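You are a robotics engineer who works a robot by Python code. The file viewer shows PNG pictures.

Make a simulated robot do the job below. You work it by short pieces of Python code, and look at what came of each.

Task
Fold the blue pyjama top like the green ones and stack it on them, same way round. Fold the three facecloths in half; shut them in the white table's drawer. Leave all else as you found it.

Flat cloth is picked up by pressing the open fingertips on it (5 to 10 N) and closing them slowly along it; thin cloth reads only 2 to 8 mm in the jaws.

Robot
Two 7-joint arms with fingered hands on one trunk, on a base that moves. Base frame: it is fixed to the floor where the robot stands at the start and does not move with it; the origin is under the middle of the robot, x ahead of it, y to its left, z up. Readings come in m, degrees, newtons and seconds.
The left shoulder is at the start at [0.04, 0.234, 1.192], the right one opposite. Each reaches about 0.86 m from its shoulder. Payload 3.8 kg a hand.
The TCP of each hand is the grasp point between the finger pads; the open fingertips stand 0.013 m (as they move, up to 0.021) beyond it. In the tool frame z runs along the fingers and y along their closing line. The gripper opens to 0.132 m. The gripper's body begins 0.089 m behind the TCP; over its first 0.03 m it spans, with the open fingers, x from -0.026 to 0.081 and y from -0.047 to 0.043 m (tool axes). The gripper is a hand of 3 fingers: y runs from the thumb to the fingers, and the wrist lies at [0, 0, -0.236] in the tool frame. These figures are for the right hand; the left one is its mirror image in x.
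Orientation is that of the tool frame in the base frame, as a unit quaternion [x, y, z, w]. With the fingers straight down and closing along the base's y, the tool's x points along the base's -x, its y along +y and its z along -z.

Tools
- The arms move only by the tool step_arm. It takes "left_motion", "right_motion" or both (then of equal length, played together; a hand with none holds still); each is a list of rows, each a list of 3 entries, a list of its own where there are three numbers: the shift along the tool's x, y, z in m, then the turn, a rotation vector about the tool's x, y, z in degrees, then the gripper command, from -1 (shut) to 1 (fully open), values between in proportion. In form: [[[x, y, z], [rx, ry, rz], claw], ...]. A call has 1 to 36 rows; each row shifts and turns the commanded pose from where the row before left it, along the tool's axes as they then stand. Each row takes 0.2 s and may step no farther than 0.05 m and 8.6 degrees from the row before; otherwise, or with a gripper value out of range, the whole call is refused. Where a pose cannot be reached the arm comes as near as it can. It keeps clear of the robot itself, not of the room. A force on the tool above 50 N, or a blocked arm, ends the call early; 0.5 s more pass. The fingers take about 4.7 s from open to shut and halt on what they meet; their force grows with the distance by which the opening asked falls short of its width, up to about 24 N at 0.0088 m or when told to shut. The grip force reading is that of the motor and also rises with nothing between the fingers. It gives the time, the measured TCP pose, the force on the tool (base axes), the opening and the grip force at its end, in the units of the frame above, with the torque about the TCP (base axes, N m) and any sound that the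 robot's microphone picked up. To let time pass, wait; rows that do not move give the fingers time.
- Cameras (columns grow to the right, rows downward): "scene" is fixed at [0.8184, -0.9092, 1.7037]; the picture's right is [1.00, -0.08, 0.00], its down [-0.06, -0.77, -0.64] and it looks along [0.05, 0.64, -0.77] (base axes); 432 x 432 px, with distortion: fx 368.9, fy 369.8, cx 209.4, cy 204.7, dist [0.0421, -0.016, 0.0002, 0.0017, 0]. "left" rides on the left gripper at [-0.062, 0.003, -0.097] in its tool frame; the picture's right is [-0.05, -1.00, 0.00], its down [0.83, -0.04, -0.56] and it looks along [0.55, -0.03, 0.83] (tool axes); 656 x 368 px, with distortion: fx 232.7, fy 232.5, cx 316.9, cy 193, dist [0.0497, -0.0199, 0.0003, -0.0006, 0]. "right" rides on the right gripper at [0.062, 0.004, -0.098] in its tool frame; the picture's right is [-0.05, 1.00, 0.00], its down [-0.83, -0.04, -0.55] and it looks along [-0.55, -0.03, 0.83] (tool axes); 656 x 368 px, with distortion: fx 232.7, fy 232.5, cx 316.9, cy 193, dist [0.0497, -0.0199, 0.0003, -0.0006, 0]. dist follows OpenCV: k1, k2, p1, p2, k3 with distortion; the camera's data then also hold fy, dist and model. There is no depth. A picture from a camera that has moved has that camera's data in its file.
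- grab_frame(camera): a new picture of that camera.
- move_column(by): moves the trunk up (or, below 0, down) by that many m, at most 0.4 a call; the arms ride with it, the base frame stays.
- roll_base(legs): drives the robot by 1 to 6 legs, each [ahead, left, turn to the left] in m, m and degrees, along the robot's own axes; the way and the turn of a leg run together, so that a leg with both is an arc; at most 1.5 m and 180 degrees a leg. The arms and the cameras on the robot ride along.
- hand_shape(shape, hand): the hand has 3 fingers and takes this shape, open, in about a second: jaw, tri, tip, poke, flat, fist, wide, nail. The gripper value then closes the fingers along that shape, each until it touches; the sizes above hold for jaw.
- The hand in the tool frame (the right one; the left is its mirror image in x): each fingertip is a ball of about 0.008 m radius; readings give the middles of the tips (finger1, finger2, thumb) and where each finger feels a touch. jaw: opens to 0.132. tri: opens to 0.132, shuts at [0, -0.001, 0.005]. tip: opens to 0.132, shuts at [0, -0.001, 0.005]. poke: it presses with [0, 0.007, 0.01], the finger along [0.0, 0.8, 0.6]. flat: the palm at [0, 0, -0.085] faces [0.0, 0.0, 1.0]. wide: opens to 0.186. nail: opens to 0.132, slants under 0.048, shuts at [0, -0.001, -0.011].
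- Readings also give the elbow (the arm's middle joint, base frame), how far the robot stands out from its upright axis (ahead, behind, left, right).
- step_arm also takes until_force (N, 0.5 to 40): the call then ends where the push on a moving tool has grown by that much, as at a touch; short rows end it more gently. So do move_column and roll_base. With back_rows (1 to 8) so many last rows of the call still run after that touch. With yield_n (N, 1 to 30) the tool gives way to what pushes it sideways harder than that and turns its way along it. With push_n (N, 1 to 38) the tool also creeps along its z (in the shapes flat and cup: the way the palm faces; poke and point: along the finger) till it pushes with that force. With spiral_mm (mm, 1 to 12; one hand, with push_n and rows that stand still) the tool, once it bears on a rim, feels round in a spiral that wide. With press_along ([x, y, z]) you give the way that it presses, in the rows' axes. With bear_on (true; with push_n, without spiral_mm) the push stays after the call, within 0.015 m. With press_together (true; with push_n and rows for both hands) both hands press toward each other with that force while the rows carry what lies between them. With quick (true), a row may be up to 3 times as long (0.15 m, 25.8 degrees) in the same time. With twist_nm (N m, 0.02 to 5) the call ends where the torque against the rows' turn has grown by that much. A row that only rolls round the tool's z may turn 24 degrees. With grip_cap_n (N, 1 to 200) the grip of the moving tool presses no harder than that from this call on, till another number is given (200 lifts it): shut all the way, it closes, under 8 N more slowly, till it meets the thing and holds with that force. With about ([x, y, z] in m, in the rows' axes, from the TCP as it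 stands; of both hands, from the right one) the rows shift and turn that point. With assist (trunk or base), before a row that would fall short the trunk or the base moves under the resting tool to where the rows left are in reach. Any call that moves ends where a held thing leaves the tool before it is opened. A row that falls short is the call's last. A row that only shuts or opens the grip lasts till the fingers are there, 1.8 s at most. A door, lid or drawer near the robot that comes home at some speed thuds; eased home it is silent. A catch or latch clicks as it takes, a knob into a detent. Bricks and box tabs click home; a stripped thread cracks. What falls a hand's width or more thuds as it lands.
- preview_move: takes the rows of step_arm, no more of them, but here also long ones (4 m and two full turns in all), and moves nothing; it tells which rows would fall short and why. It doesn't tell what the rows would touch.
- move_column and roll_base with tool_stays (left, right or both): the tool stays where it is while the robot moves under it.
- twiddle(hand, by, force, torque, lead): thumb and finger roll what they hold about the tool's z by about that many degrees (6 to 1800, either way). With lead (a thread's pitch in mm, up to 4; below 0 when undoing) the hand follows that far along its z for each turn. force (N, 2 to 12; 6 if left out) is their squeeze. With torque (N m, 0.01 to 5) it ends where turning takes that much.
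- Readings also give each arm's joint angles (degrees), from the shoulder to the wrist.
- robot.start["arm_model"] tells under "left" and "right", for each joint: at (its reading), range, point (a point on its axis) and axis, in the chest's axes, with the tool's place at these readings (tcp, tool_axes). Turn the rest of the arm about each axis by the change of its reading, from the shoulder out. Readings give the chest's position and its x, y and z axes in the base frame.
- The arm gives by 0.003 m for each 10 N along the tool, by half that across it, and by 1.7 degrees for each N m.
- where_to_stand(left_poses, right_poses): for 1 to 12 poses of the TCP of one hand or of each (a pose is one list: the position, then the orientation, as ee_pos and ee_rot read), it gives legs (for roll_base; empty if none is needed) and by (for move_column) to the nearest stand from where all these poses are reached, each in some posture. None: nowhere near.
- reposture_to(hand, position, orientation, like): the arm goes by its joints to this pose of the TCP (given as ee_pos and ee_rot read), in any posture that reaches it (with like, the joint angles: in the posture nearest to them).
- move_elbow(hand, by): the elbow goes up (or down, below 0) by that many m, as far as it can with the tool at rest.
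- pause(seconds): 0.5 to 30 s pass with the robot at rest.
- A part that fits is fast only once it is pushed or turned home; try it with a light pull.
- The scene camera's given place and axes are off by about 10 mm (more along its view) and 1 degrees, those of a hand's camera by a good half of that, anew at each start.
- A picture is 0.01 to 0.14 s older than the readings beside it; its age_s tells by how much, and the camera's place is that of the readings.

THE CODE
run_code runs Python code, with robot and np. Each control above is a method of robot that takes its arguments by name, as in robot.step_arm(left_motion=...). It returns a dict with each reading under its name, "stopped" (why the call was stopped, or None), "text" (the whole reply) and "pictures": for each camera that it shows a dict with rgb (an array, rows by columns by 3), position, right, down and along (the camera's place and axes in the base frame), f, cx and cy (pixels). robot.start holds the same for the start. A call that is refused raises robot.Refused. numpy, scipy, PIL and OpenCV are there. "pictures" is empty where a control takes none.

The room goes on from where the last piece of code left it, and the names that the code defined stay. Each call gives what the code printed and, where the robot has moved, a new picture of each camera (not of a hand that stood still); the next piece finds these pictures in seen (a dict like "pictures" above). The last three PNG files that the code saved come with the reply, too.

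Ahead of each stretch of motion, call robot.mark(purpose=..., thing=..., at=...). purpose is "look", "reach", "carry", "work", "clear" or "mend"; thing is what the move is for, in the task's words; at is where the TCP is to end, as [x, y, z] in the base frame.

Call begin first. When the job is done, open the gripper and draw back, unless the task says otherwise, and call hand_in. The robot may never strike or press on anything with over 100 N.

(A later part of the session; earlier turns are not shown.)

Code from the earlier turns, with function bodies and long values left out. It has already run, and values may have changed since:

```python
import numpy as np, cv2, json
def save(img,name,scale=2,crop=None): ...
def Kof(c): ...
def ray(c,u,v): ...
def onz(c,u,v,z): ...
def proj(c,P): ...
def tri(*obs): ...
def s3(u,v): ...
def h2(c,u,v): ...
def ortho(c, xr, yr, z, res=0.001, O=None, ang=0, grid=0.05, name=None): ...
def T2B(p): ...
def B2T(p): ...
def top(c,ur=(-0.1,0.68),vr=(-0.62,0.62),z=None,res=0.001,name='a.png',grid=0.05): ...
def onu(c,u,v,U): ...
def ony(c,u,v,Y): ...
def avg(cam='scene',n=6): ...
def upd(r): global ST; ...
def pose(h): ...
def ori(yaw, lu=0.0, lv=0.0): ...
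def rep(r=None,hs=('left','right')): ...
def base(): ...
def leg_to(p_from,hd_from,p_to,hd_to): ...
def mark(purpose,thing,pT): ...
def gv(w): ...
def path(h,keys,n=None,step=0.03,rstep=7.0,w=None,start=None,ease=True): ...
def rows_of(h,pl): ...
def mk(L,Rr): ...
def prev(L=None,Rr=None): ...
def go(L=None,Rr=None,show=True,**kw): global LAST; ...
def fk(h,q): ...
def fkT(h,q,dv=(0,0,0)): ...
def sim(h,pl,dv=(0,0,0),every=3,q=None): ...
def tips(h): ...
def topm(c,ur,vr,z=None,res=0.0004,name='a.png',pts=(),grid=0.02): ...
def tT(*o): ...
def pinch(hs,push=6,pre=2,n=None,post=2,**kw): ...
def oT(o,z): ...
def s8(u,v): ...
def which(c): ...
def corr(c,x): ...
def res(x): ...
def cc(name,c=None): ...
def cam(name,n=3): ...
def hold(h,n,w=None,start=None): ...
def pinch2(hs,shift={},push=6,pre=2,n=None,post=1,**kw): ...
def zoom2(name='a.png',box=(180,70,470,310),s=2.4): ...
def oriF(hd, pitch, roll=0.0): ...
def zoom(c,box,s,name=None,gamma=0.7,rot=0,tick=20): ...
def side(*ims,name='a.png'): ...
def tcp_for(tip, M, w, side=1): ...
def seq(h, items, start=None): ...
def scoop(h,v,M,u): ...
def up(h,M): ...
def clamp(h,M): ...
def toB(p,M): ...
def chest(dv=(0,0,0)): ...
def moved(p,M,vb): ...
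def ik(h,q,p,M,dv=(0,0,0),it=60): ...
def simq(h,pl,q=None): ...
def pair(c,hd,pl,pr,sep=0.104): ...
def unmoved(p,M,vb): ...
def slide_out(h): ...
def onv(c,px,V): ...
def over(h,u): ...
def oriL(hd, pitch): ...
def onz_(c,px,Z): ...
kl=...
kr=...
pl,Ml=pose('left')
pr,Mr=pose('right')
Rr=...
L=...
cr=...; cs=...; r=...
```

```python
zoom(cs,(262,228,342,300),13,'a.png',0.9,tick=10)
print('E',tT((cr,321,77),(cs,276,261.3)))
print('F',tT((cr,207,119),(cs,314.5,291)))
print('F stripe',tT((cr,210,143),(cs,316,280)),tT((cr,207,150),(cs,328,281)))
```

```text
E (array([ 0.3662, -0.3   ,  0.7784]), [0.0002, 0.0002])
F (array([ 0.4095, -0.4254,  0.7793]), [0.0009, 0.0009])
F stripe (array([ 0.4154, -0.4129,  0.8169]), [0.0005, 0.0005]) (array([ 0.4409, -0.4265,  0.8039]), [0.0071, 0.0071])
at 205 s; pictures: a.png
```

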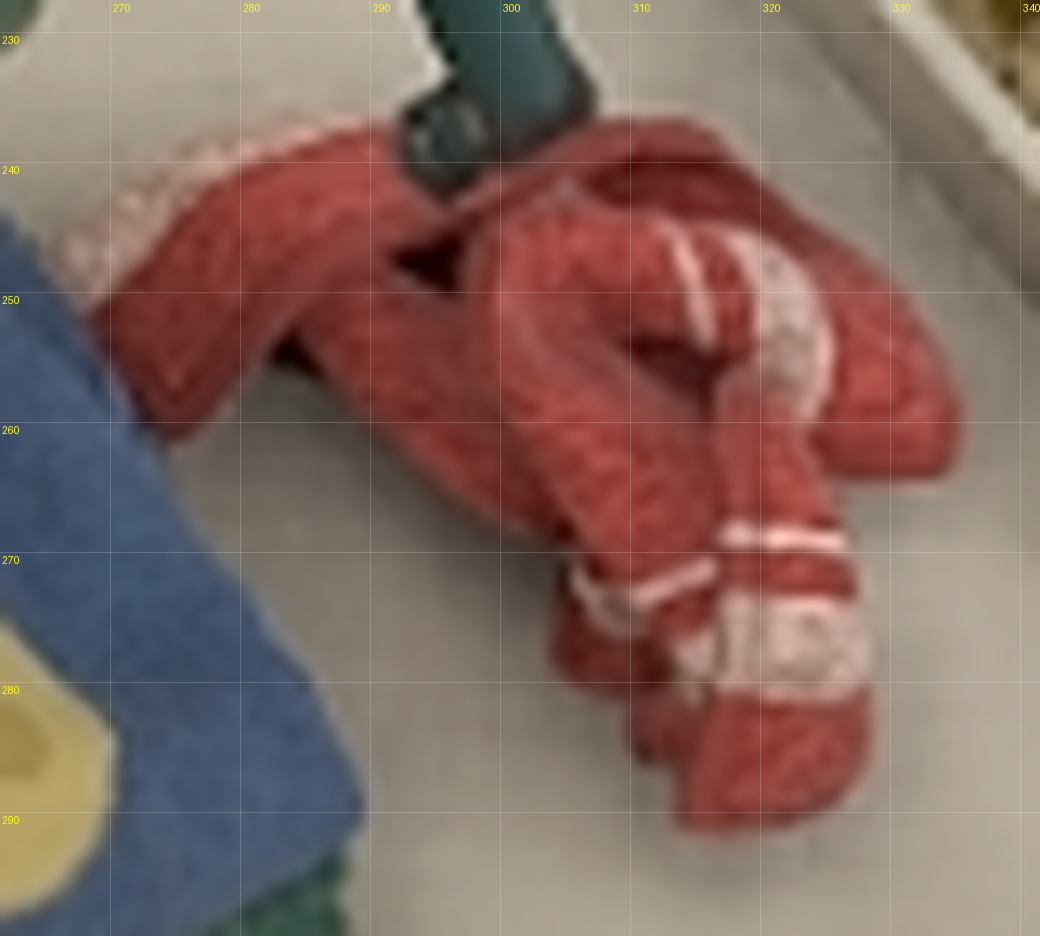

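```python
mark('reach','red facecloth',(0.38,-0.296,0.777))
Rr=path('right',[((0.382,-0.299,0.87),ori(92,2,0)),((0.381,-0.297,0.825),ori(92,0,0))],n=7,w=0.026)
r=prev(None,Rr+[(np.array((0.381,-0.297,0.774)),ori(92),0)])
if 'every row' in r['text']:
    r=go(None,Rr); c2=cam('right',4); zoom(c2,(200,40,440,260),4,'a.png',0.7); topm(c2,(0.32,0.48),(-0.38,-0.2),0.782,0.00025,'b.png',tips('right'))
```

```text
preview: every row is in reach
right fingertips at the last pose, as now bent (base frame): [[1.039, -0.333, 0.77], [1.061, -0.323, 0.77], [1.076, -0.39, 0.771]]
stopped: None t 206.8 
right p [ 0.3805 -0.2969  0.8249] z [-0. -0. -1.] yawY 92 w 0.0261 gf 0.0 F [0.3 0.1 0.2] elb [ 0.118 -0.39   1.17 ] q [109.2, 51.7, -109.1, 60.2, 115.1, -66.4, -66.8]
["right joints allow a turn about the tool's z of: [250.0, -100.0]"]
at 207 s; pictures: scene, right, a.png, b.png
```

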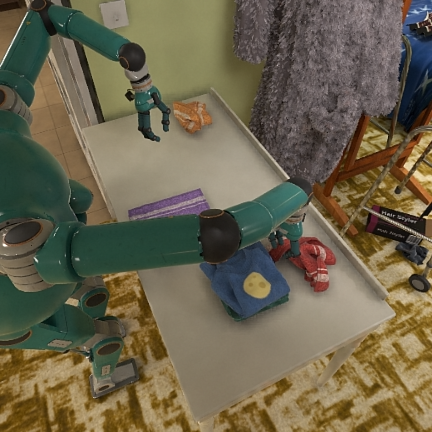

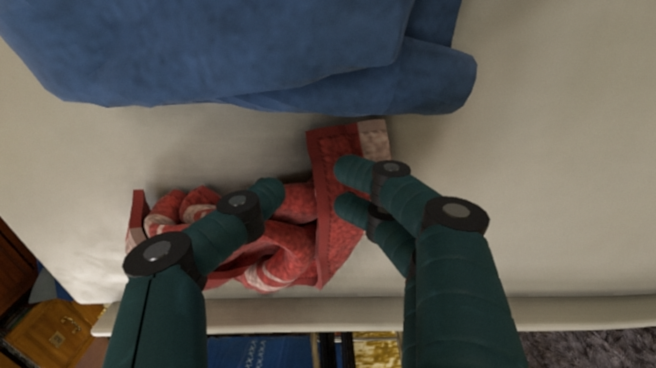

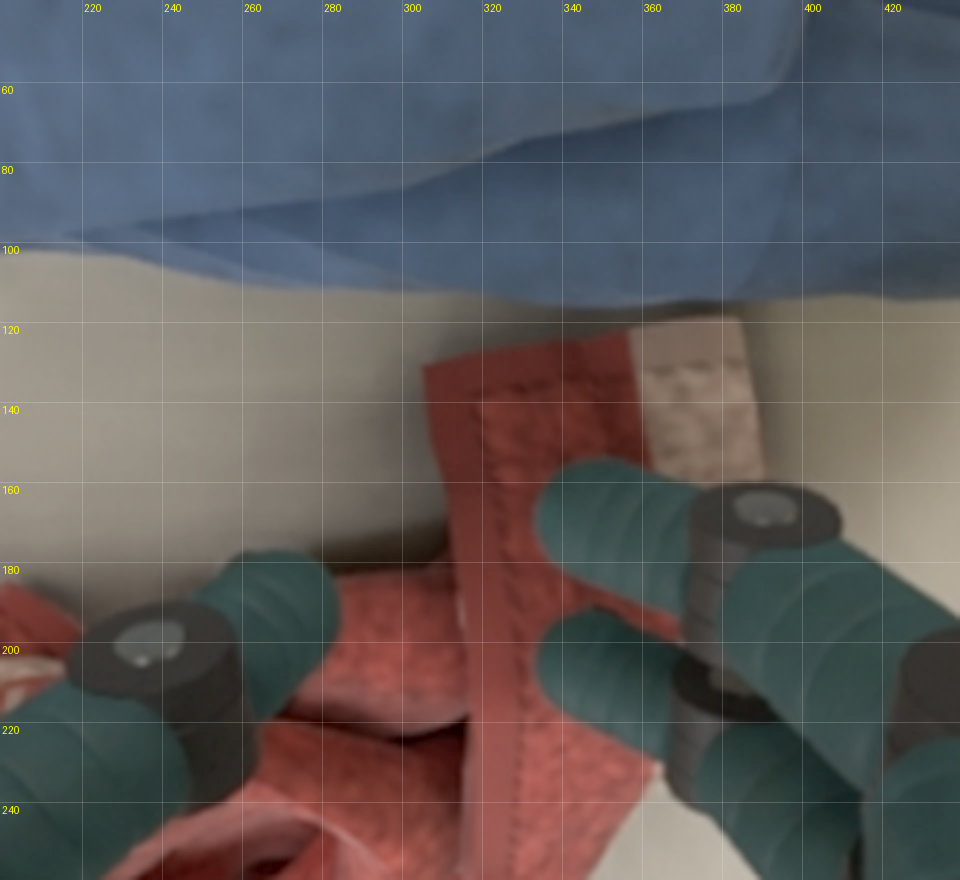

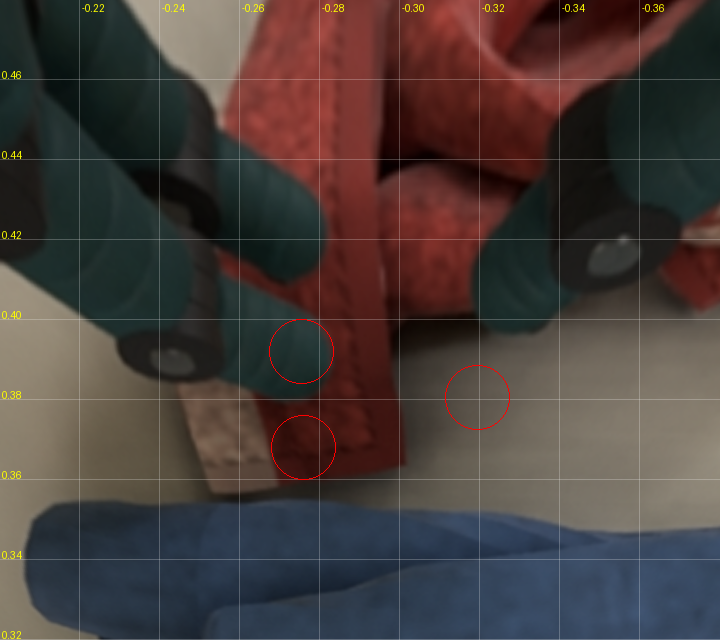

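```python
Rr=seq('right',[((0.378,-0.2985,0.79),None,None,3),((0.378,-0.2985,0.7785),None,None,2)])
r=go(None,Rr); r=pinch2(['right'],{'right':(0,0.009,0)},push=5,pre=2,post=2); zoom(cam('right'),(200,60,440,280),4,'a.png',0.7)
```

```text
stopped: None t 208.2 
right p [ 0.3782 -0.2983  0.7805] z [ 0. -0. -1.] yawY 92 w 0.0264 gf 0.0 F [-0.7  0.2  3.5] elb [ 0.123 -0.384  1.145] q [105.2, 49.3, -110.2, 57.9, 115.1, -62.1, -67.6]
["right joints allow a turn about the tool's z of: [250.0, -100.0]"]
stopped: None t 210.7 
right p [ 0.3786 -0.2879  0.7796] z [ 0. -0. -1.] yawY 92 w 0.0 gf 22.3 F [-0.1  1.1  5.3] elb [ 0.124 -0.379  1.144] q [105.3, 48.4, -109.9, 58.0, 114.7, -62.1, -66.5]
["right joints allow a turn about the tool's z of: [250.0, -100.0]"]
at 211 s; pictures: scene, right, a.png
```

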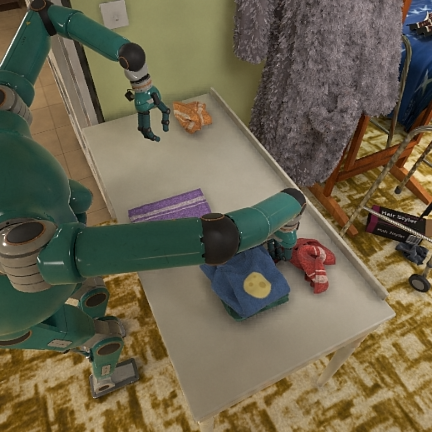

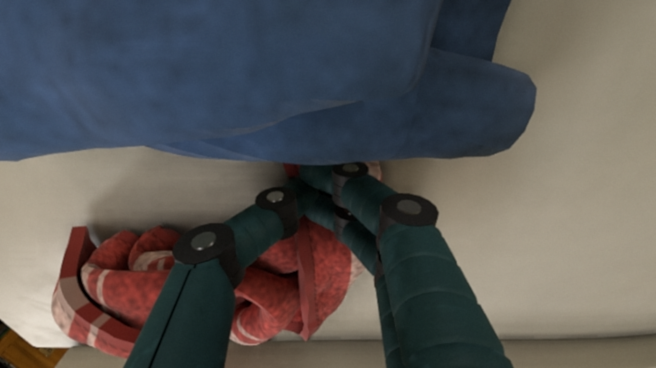

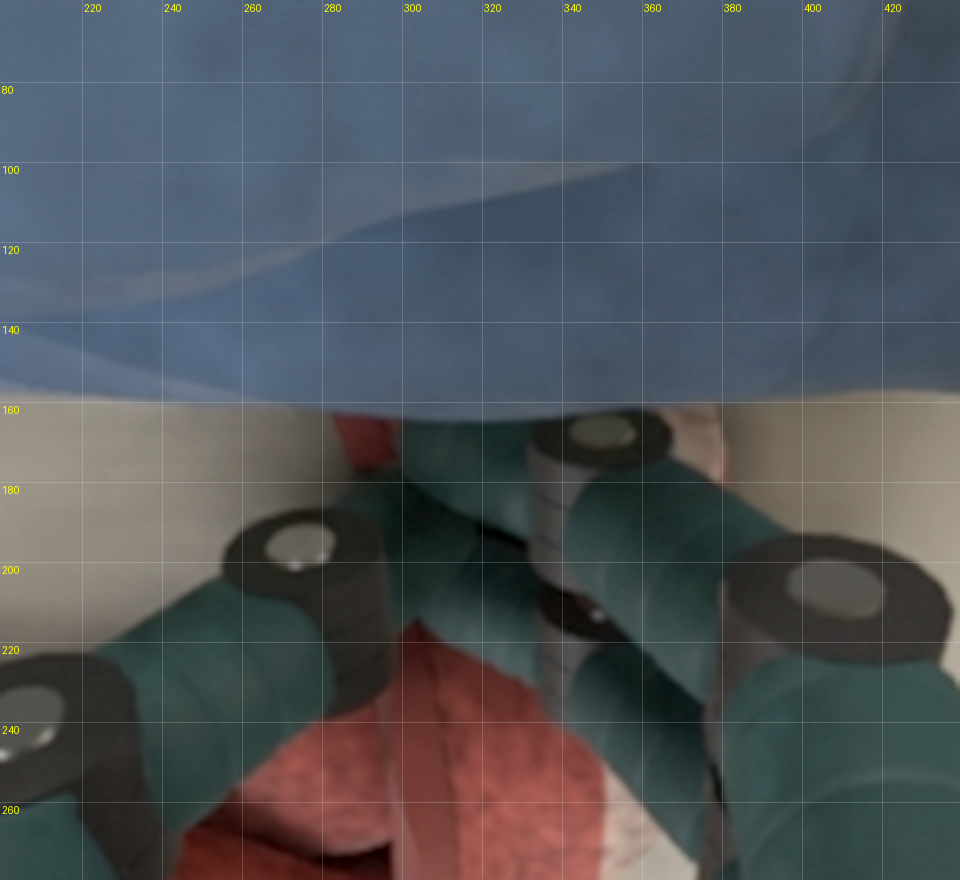

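```python
p,M=pose('right')
r=go(None,seq('right',[(p+(0.002,0,0.03),None,None,3)])); c3=cam('right',4); zoom(c3,(200,60,440,280),4,'a.png',0.7)
```

```text
stopped: None t 211.8 
right p [ 0.3805 -0.2898  0.8069] z [-0. -0. -1.] yawY 92 w 0.0 gf 12.7 F [0.2 0.2 0.5] elb [ 0.121 -0.385  1.159] q [107.6, 50.2, -108.9, 59.4, 114.4, -65.0, -66.1]
["right joints allow a turn about the tool's z of: [250.0, -100.0]"]
at 212 s; pictures: scene, right, a.png
```

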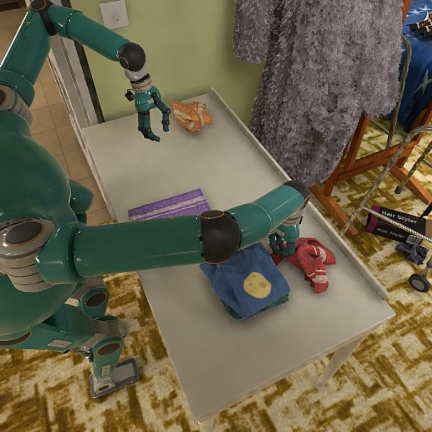

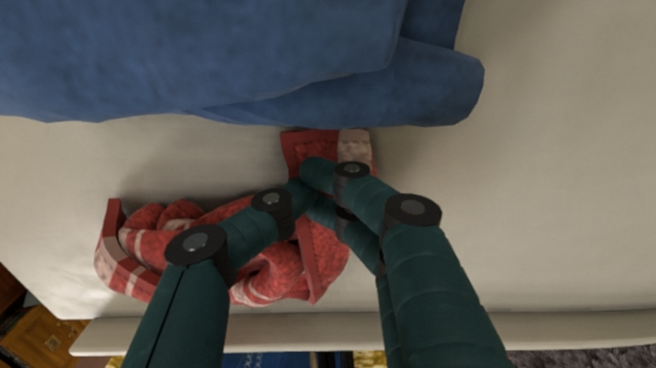

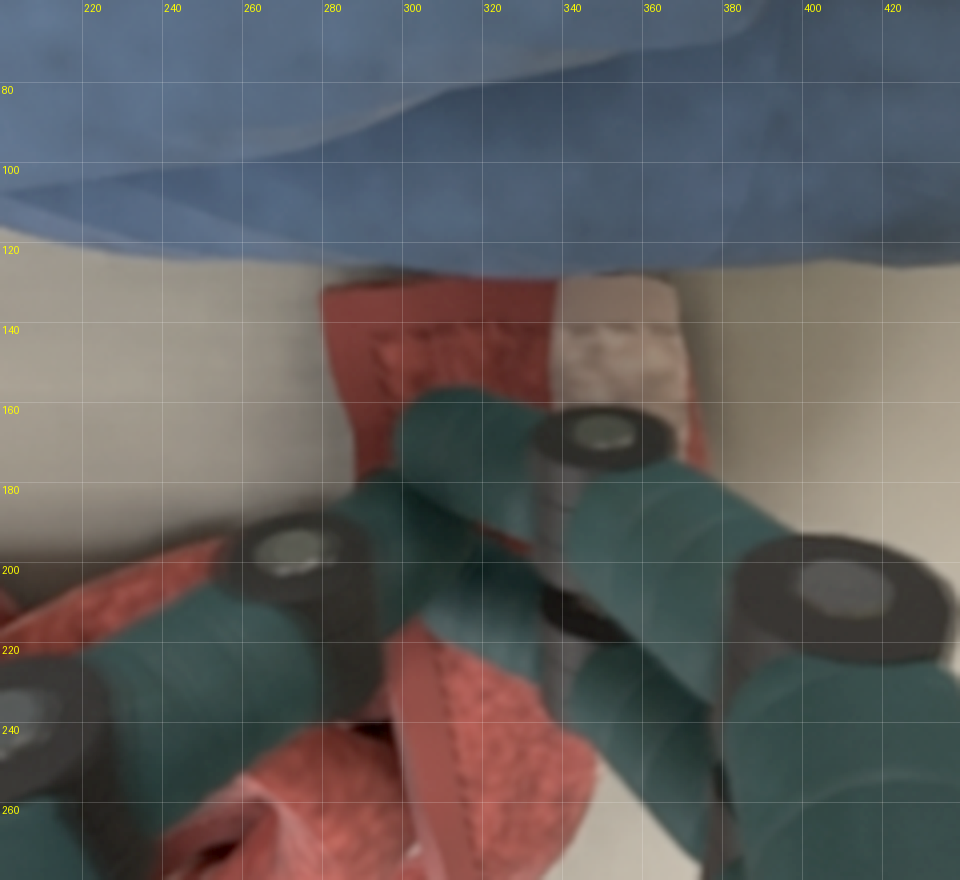

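```python
for z in(0.768,0.773,0.778): print(z,oT((c3,280,133),z),oT((c3,288,168),z+0.005))
M=ori(92,0,24)
th=lambda v,z,w: tcp_for((0.379,v,z),M,w,side=-1)
Rr=seq('right',[((0.379,-0.297,0.81),ori(92,0,14),0.034,4),(th(-0.322,0.783,0.034),M,0.034,4),(th(-0.320,0.7715,0.034),M,0.034,3)])
mark('mend','red facecloth',Rr[-1][0])
r=prev(None,Rr)
if 'every row' in r['text']:
    r=go(None,Rr,until_force=4); print(tips('right')); c4=cam('right',4); zoom(c4,(200,60,440,280),4,'a.png',0.7)
```

```text
0.768 [ 0.3636 -0.3094  0.768 ] [ 0.3848 -0.3057  0.773 ]
0.773 [ 0.3619 -0.3087  0.773 ] [ 0.3823 -0.3051  0.778 ]
0.778 [ 0.3601 -0.308   0.778 ] [ 0.3797 -0.3045  0.783 ]
preview: every row is in reach
right fingertips at the last pose, as now bent (base frame): [[1.048, -0.361, 0.784], [1.07, -0.351, 0.784], [1.062, -0.363, 0.783]]
stopped: None t 215.0 
right p [ 0.379  -0.2984  0.7862] z [ 0.    0.41 -0.91] yawY 93 w 0.0345 gf 0.0 F [-0.2  0.9  0.4] elb [ 0.1   -0.427  1.107] q [93.8, 55.3, -94.2, 49.5, 132.6, -64.6, -90.8]
["right joints allow a turn about the tool's z of: [270.0, -80.0]"]
[[ 0.3668 -0.2736  0.7917]
 [ 0.3899 -0.2721  0.7914]
 [ 0.3801 -0.3212  0.7709]]
at 215 s; pictures: scene, right, a.png
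```

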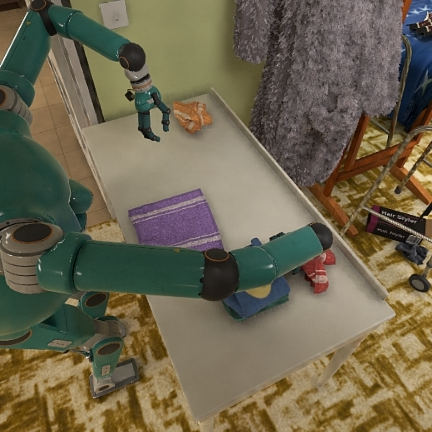

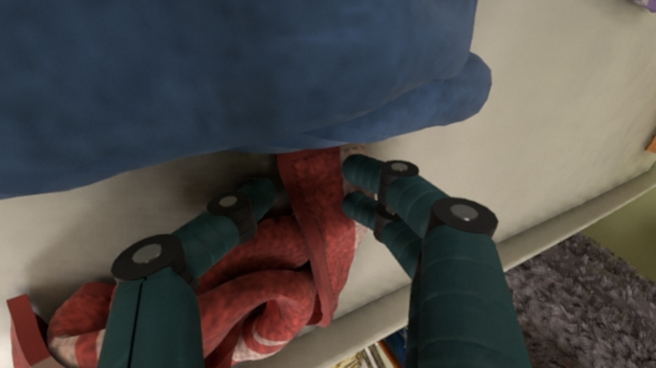

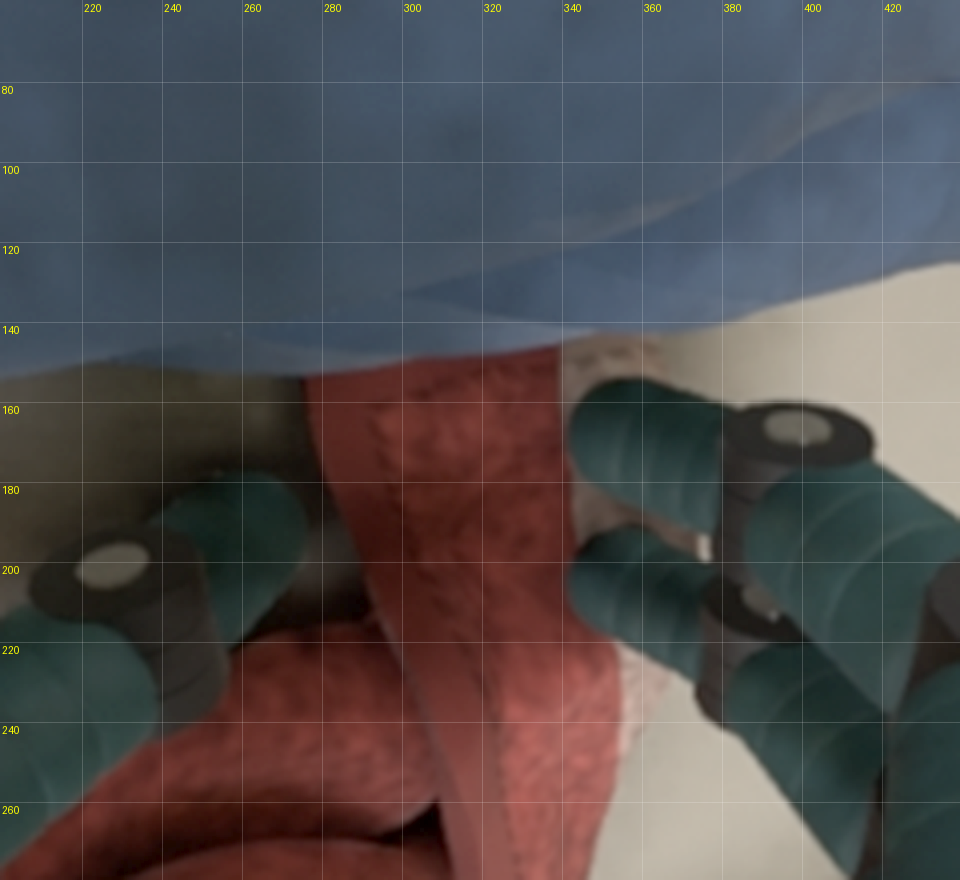

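```python
Rr=seq('right',[(th(-0.316,0.7695,0.034),M,0.034,1),(th(-0.296,0.7695,0.022),M,0.022,4),(th(-0.290,0.772,0.0),M,0.0,5),(th(-0.290,0.772,0.0),M,0.0,2)])
r=go(None,Rr); print(tips('right')); c4=cam('right',4); zoom(c4,(200,60,440,280),4,'a.png',0.7)
```

```text
stopped: None t 219.0 
right p [ 0.378  -0.2851  0.7805] z [-0.    0.41 -0.91] yawY 92 w 0.0 gf 24.1 F [-0.1  1.   0.4] elb [ 0.102 -0.421  1.103] q [93.4, 54.1, -93.7, 49.8, 131.9, -64.1, -89.4]
["right joints allow a turn about the tool's z of: [270.0, -80.0]"]
[[ 0.3666 -0.283   0.7782]
 [ 0.3897 -0.2834  0.7799]
 [ 0.3772 -0.285   0.7824]]
at 219 s; pictures: scene, right, a.png
```

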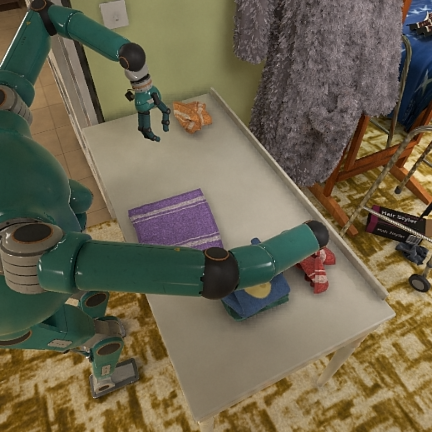

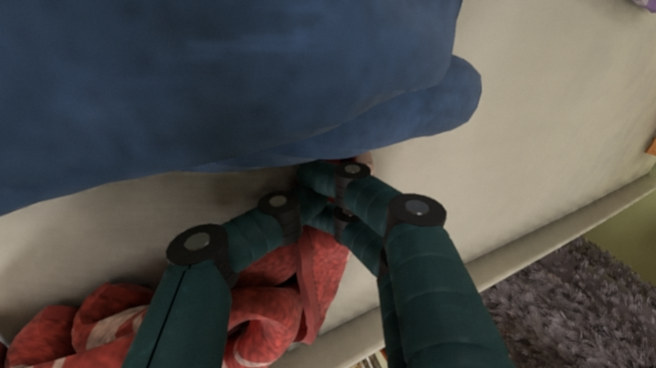

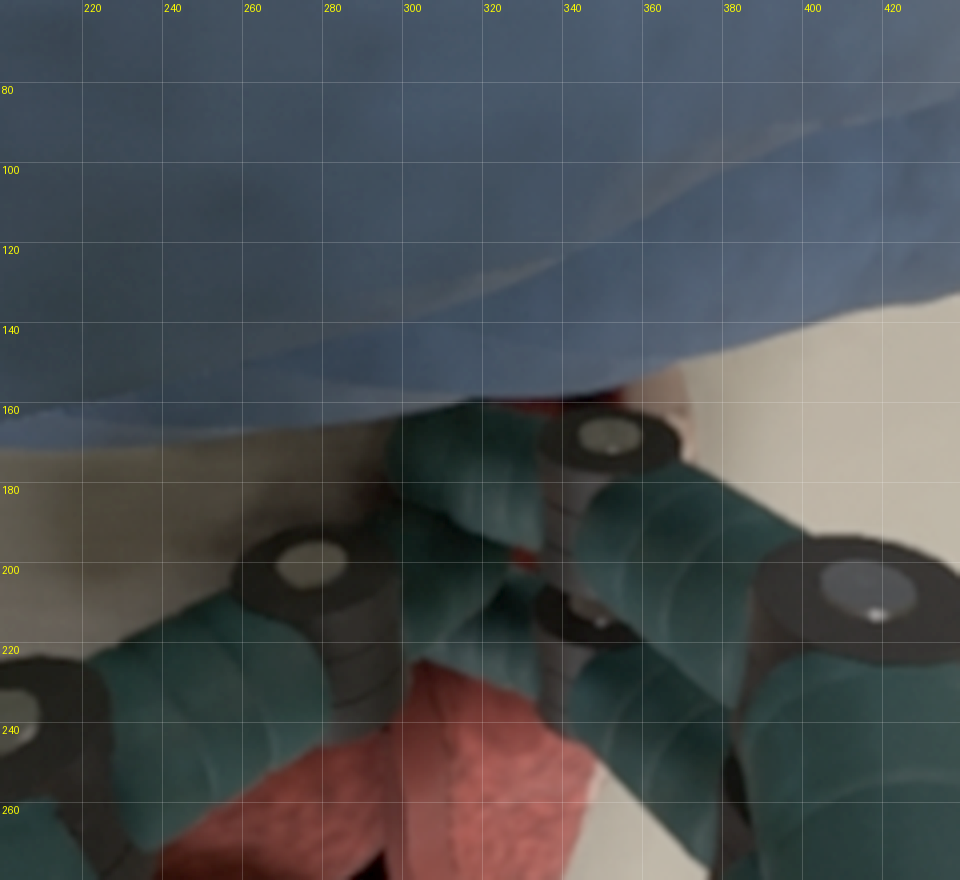

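```python
p,M=pose('right')
r=go(None,seq('right',[(p+(0.003,0,0.04),None,None,4)])); c3=cam('right',4); zoom(c3,(200,60,440,280),4,'a.png',0.7)
```

```text
stopped: stopped in row 3 (right hand): the held thing left the tool; the commanded pose is now the measured one t 220.3 
right p [ 0.3799 -0.2851  0.8084] z [-0.01  0.41 -0.91] yawY 92 w 0.0 gf 6.5 F [-0.4  0.8  0.4] elb [ 0.103 -0.426  1.122] q [97.1, 56.1, -95.8, 52.3, 132.8, -65.3, -87.5]
["right joints allow a turn about the tool's z of: [270.0, -90.0]", 'stopped in row 3 (right hand): the held thing left the tool; the commanded pose is now the measured one']
at 220 s; pictures: scene, right, a.png
```

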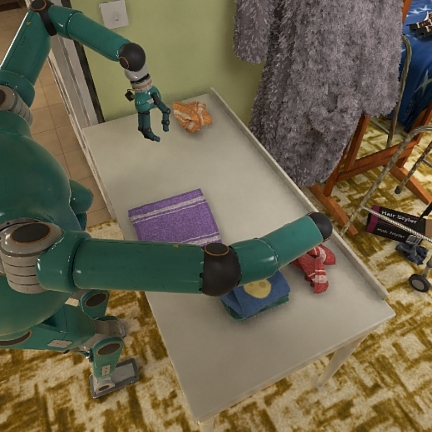

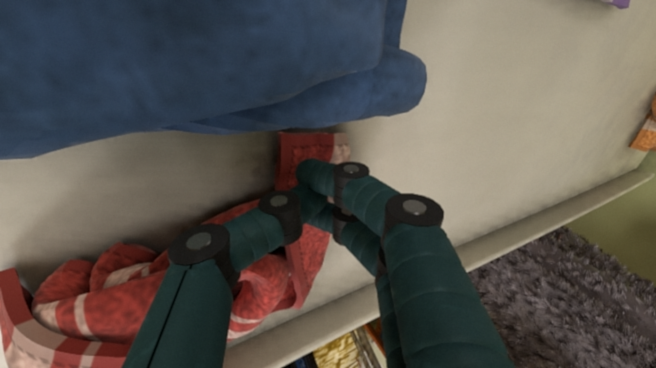

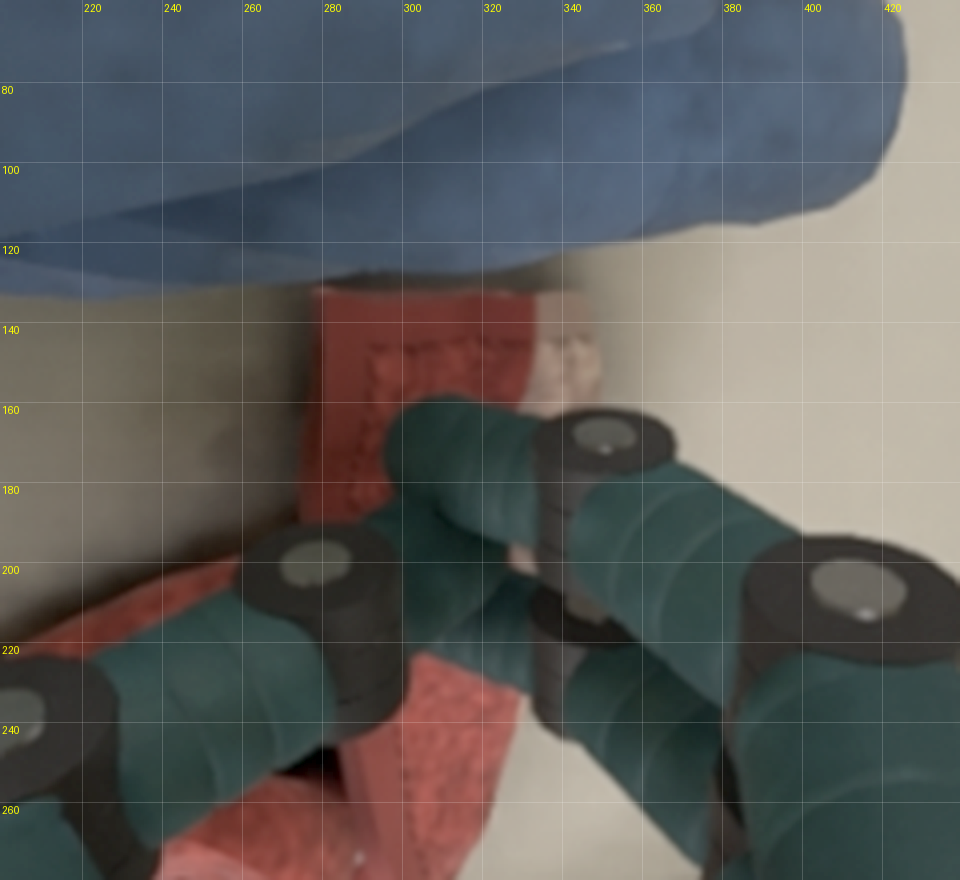

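```python
for z in(0.768,0.773,0.778): print(z,oT((c3,278,132),z),oT((c3,274,190),z+0.003),oT((c3,335,133),z+0.008))
E=oT((c3,278,132),0.772); ed=oT((c3,274,190),0.776); ve=(E[1]+ed[1])/2; print(ve)
M=ori(92,0,8); uE=0.379
Rr=seq('right',[((uE,ve+0.006,0.815),M,0.036,7),((uE,ve+0.0085,0.79),M,0.036,2),((uE,ve+0.009,0.7785),M,0.036,2)])
r=prev(None,Rr)
if 'every row' in r['text']:
    r=go(None,Rr); print(tips('right')); c4=cam('right',4); zoom(c4,(200,60,440,280),4,'a.png',0.7)
```

```text
0.768 [ 0.3608 -0.2893  0.768 ] [ 0.3977 -0.2966  0.771 ] [ 0.3639 -0.2552  0.776 ]
0.773 [ 0.3591 -0.2907  0.773 ] [ 0.3945 -0.2977  0.776 ] [ 0.3619 -0.2581  0.781 ]
0.778 [ 0.3574 -0.2921  0.778 ] [ 0.3913 -0.2989  0.781 ] [ 0.36   -0.2609  0.786 ]
-0.2940603565156787
preview: every row is in reach
right fingertips at the last pose, as now bent (base frame): [[1.045, -0.35, 0.776], [1.067, -0.341, 0.776], [1.057, -0.346, 0.779]]
stopped: None t 222.8 
right p [ 0.3794 -0.2853  0.7797] z [-0.    0.14 -0.99] yawY 92 w 0.0354 gf 0.1 F [-0.6  0.3  2.4] elb [ 0.117 -0.396  1.133] q [102.1, 51.1, -105.2, 56.3, 120.4, -61.4, -73.7]
["right joints allow a turn about the tool's z of: [260.0, -100.0]"]
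[[ 0.3666 -0.2601  0.7787]
 [ 0.3902 -0.2588  0.7781]
 [ 0.3806 -0.3113  0.7719]]
at 223 s; pictures: scene, right, a.png
```

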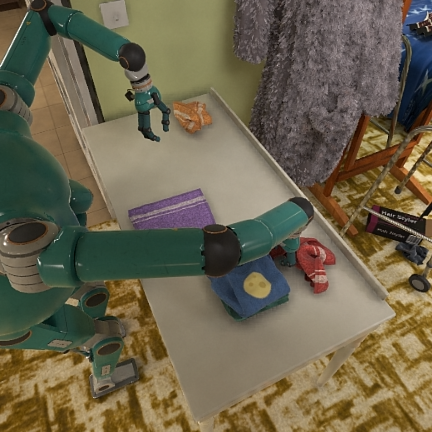

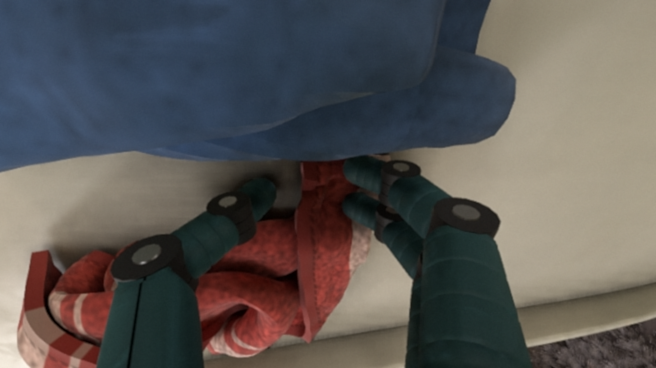

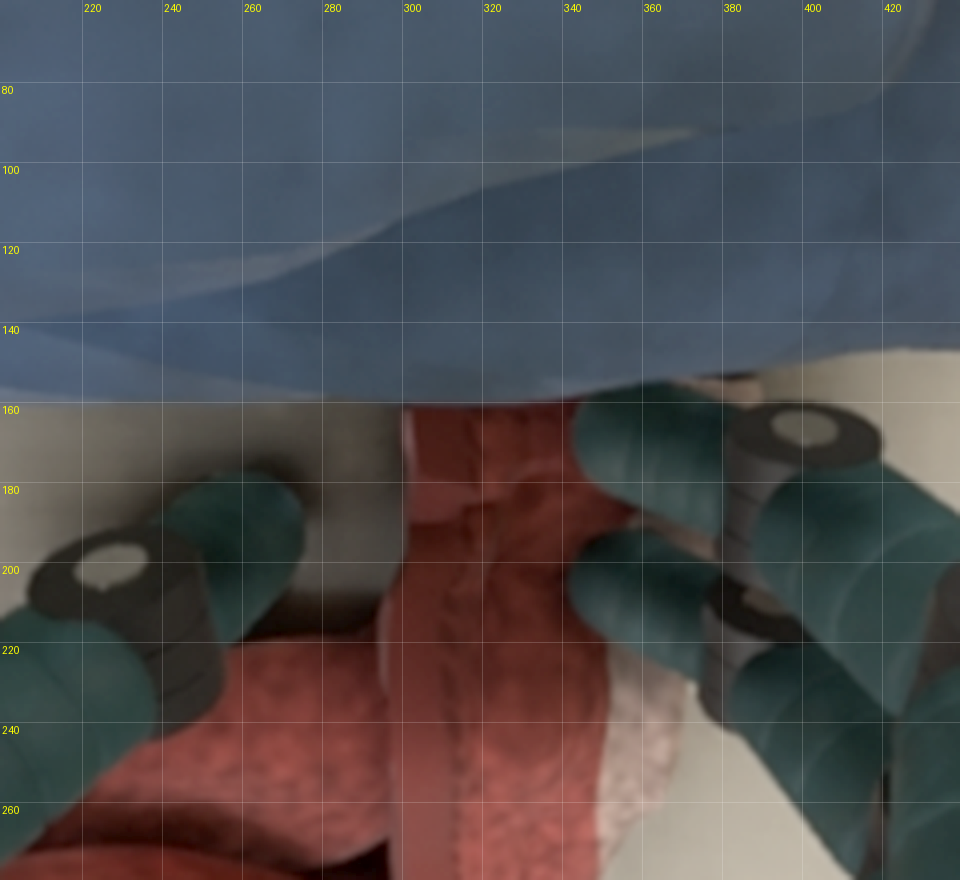

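```python
f=tips('right')[:2].mean(0)
it=[(tcp_for(f,ori(92,0,11),0.036),ori(92,0,11),0.036,2),(tcp_for(f,ori(92,0,16),0.016),ori(92,0,16),0.016,5),(tcp_for(f,ori(92,0,18),0.0),ori(92,0,18),0.0,4),(tcp_for(f,ori(92,0,18),0.0),None,0.0,2)]
r=go(None,seq('right',it),push_n=7); print(tips('right')); c4=cam('right',4); zoom(c4,(200,60,440,280),4,'a.png',0.7)
```

```text
stopped: None t 225.6 
right p [ 0.3789 -0.2673  0.7752] z [ 0.    0.31 -0.95] yawY 92 w 0.009 gf 24.2 F [-0.7 -1.   6.1] elb [ 0.11  -0.408  1.114] q [97.2, 52.3, -98.4, 54.4, 126.1, -60.6, -80.4]
["right joints allow a turn about the tool's z of: [260.0, -90.0]"]
[[ 0.3668 -0.2596  0.7741]
 [ 0.3905 -0.2588  0.7752]
 [ 0.379  -0.2743  0.7724]]
at 226 s; pictures: scene, right, a.png
```

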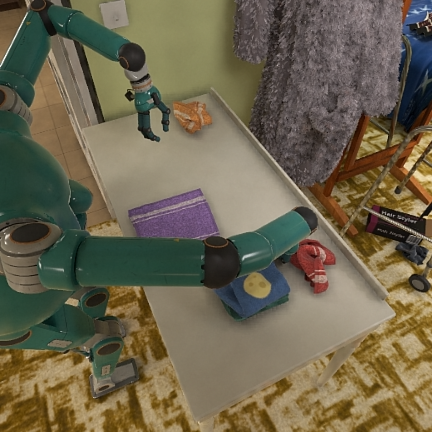

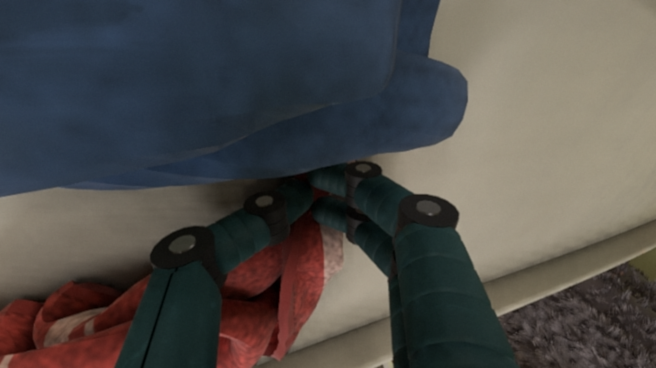

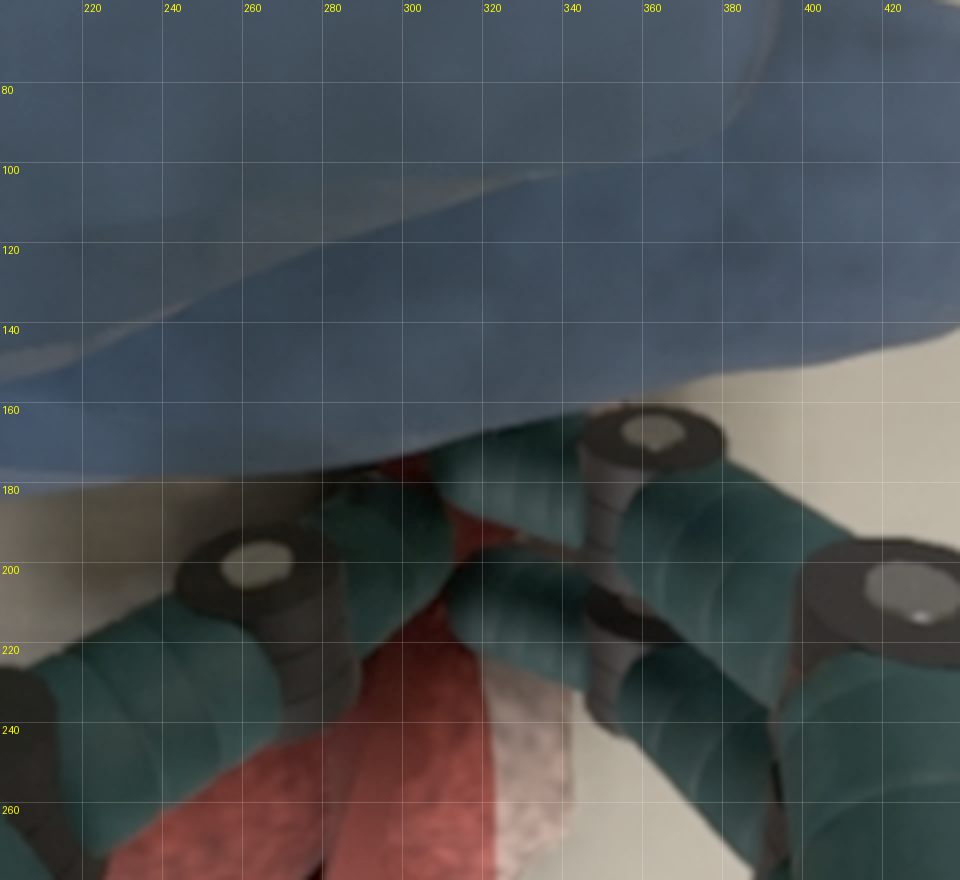

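```python
mark('work','red facecloth',(0.40,-0.25,0.93))
p,M=pose('right')
r=go(None,path('right',[(p+(0.006,0,0.04),M),((0.40,-0.255,0.93),ori(95,14,8))],n=9)); c3=cam('right',4); zoom(c3,(200,60,440,330),3.5,'a.png',0.8)
```

```text
stopped: None t 227.8 
right p [ 0.3993 -0.2546  0.9266] z [ 0.24  0.14 -0.96] yawY 96 w 0.0072 gf 24.0 F [-0.2  0.1 -0.4] elb [ 0.088 -0.428  1.224] q [117.7, 62.3, -104.1, 77.3, 109.6, -58.1, -59.8]
["right joints allow a turn about the tool's z of: [250.0, -110.0]"]
at 228 s; pictures: scene, right, a.png
```

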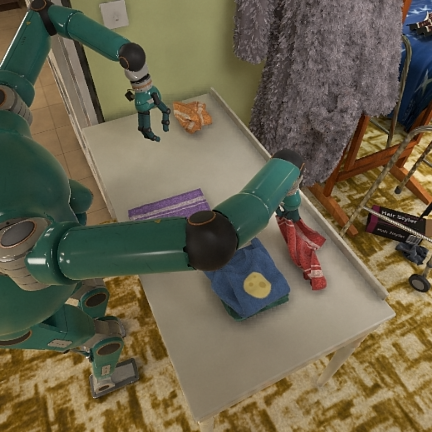

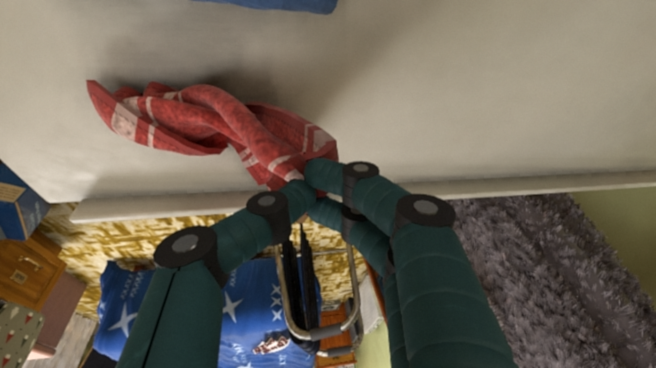

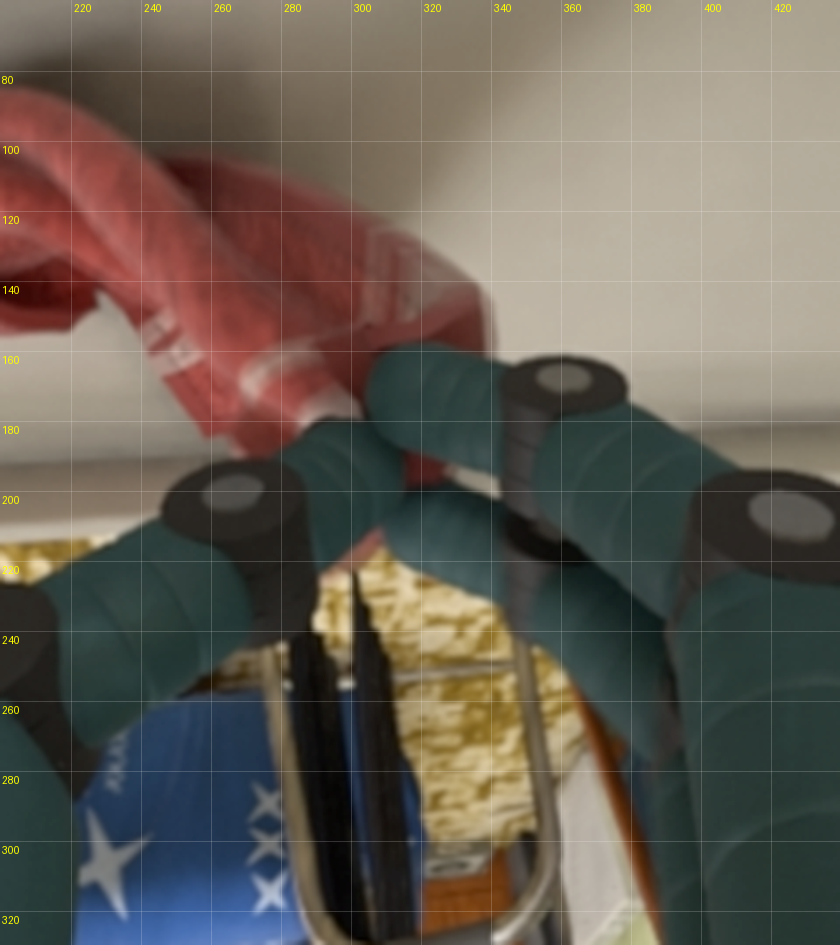

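```python
mark('work','red facecloth',(0.37,0.0,1.16))
Rr=path('right',[((0.42,-0.24,1.05),ori(96,28,4)),((0.41,-0.15,1.14),ori(98,38,6)),((0.37,0.0,1.16),ori(100,42,10))],n=20)
L=path('left',[((0.27,0.17,0.98),oriL(-56,25))],n=14,w=0.034)
sim('left',L,every=15);sim('right',Rr,every=5);r=prev(L,Rr)
if 'every row' in r['text']:
    r=go(L,Rr); cl,cs=cam('left',5),cam('scene',6); side(zoom(cl,(240,80,400,368),3.5,gamma=.6),zoom(cs,(200,70,290,200),7.5,gamma=.8,tick=10))
```

```text
0 [0.2  0.17 0.97] err 0.000 elb [-0.01  0.46  1.24] wr [0.17 0.22 1.2 ] [117.  85. -90. 122. 104. -65. -90.]
13 [0.27 0.17 0.98] err 0.000 elb [-0.08  0.51  1.18] wr [0.15 0.35 1.08] [  75.   97.  -70.  119.  155.  -15. -160.]
0 [ 0.4  -0.25  0.94] err 0.000 elb [ 0.09 -0.43  1.23] wr [ 0.34 -0.29  1.16] [ 119.   63. -104.   78.  109.  -58.  -59.]
5 [ 0.42 -0.24  1.04] err 0.000 elb [ 0.07 -0.43  1.28] wr [ 0.31 -0.26  1.25] [ 130.   65. -105.   83.  101.  -59.  -51.]
10 [ 0.41 -0.17  1.13] err 0.000 elb [ 0.06 -0.4   1.32] wr [ 0.27 -0.19  1.32] [ 139.   62. -103.   87.   96.  -61.  -42.]
15 [ 0.39 -0.07  1.16] err 0.000 elb [ 0.07 -0.35  1.34] wr [ 0.24 -0.1   1.33] [ 143.   52. -101.   88.   92.  -60.  -29.]
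19 [ 0.37 -0.    1.16] err 0.000 elb [ 0.07 -0.3   1.35] wr [ 0.21 -0.04  1.33] [ 146.   44. -100.   88.   90.  -61.  -21.]
preview: every row is in reach
left fingertips at the last pose, as now bent (base frame): [[0.778, 0.018, 0.967], [0.787, 0.013, 0.989], [0.812, 0.059, 0.978]]
right fingertips at the last pose, as now bent (base frame): [[0.939, -0.082, 1.151], [0.955, -0.073, 1.167], [0.952, -0.087, 1.16]]
stopped: None t 232.7 
left p [0.2695 0.1704 0.9798] z [ 0.51 -0.75 -0.43] yawY -146 w 0.0342 gf 0.0 F [-0.1  0.3 -0.3] elb [-0.081  0.513  1.176] q [74.3, 96.7, -68.0, 119.0, 153.3, -14.8, -157.7]
right p [0.3711 0.0006 1.1605] z [ 0.66  0.16 -0.73] yawY 101 w 0.0026 gf 23.8 F [-1.4 -0.6 -1.1] elb [ 0.072 -0.3    1.348] q [145.8, 43.9, -100.4, 87.2, 90.2, -60.6, -21.1]
["left joints allow a turn about the tool's z of: [50.0, -340.0]", "right joints allow a turn about the tool's z of: [190.0, -150.0]"]
at 234 s; pictures: scene, right, left, a.png
```

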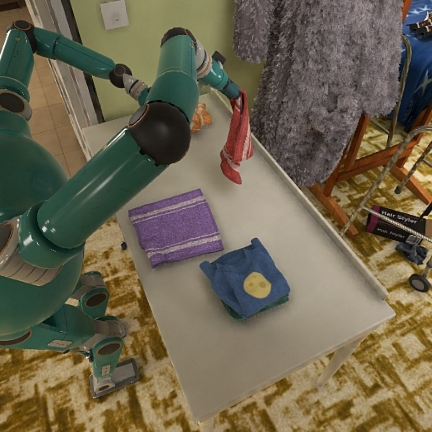

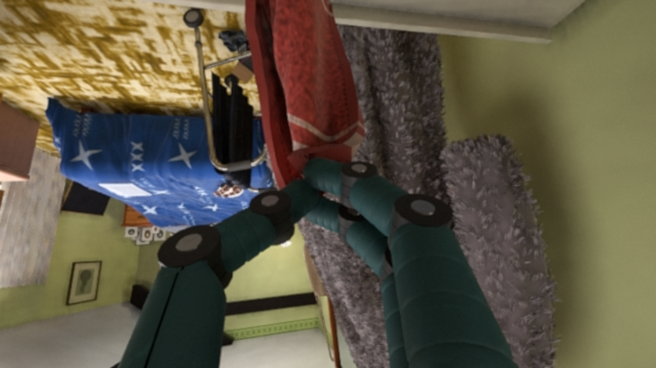

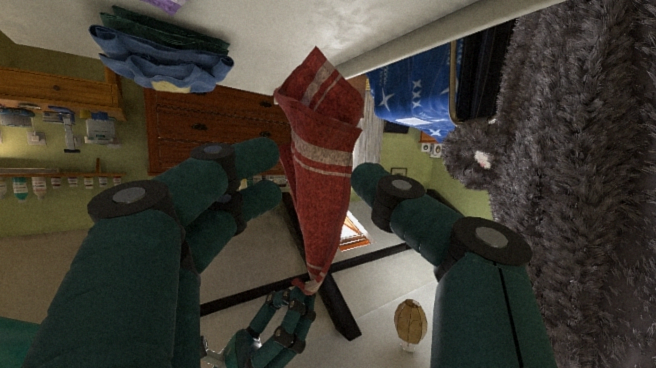

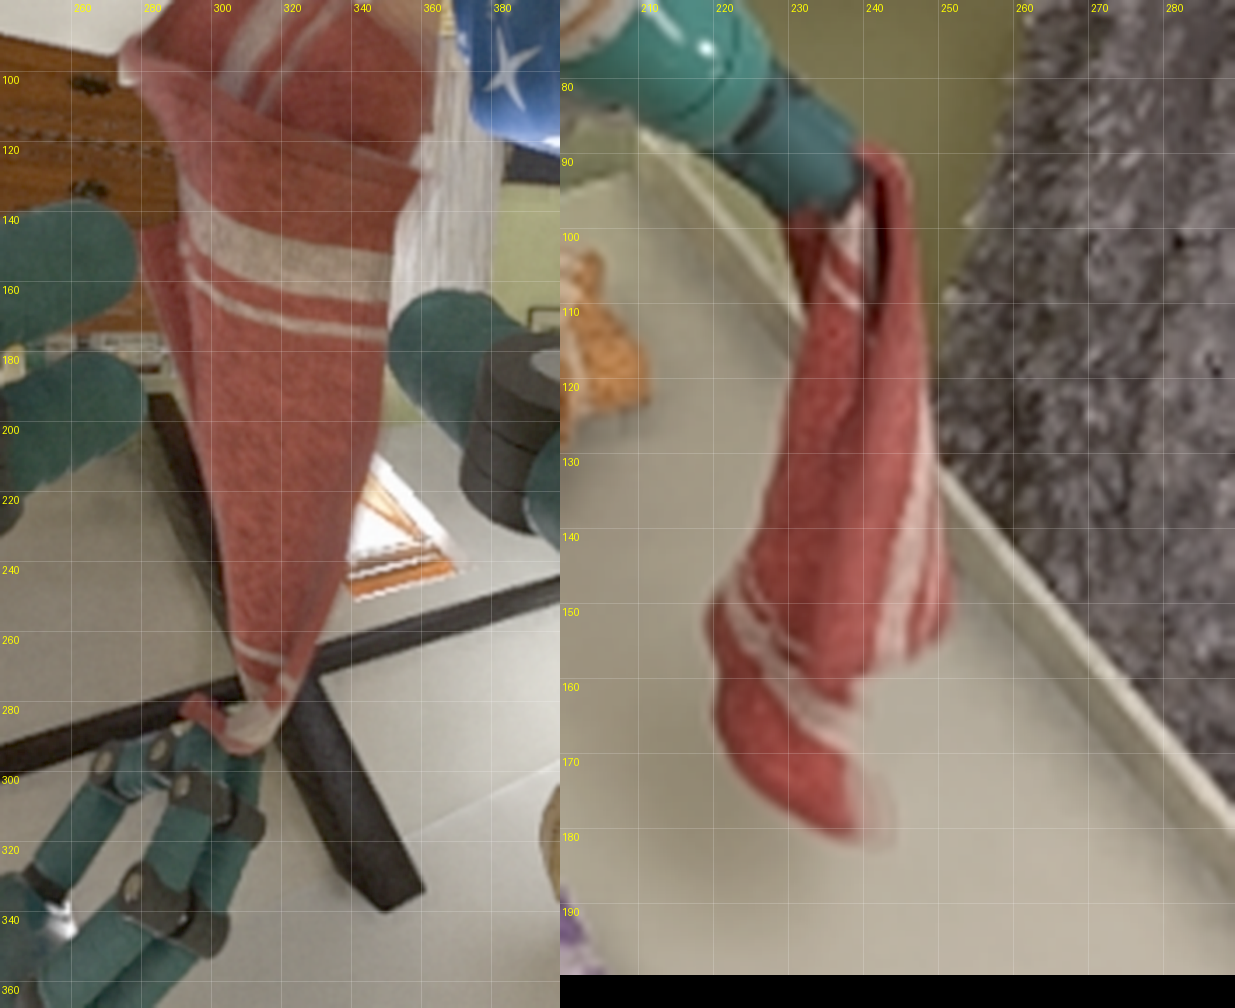

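```python
rep()
cl,cs,cr=cam('left',5),cam('scene',6),cam('right',2); side(zoom(cl,(250,30,390,310),3.6,gamma=.6),zoom(cs,(205,80,275,195),8.7,gamma=.8,tick=10))
```

```text
left p [0.2695 0.1704 0.9798] z [ 0.51 -0.75 -0.43] yawY -146 w 0.0342 gf 0.0 F [-0.1  0.3 -0.3] elb [-0.081  0.513  1.176] q [74.3, 96.7, -68.0, 119.0, 153.3, -14.8, -157.7]
right p [0.3711 0.0006 1.1605] z [ 0.66  0.16 -0.73] yawY 101 w 0.0026 gf 23.8 F [-1.4 -0.6 -1.1] elb [ 0.072 -0.3    1.348] q [145.8, 43.9, -100.4, 87.2, 90.2, -60.6, -21.1]
at 238 s; pictures: a.png
```

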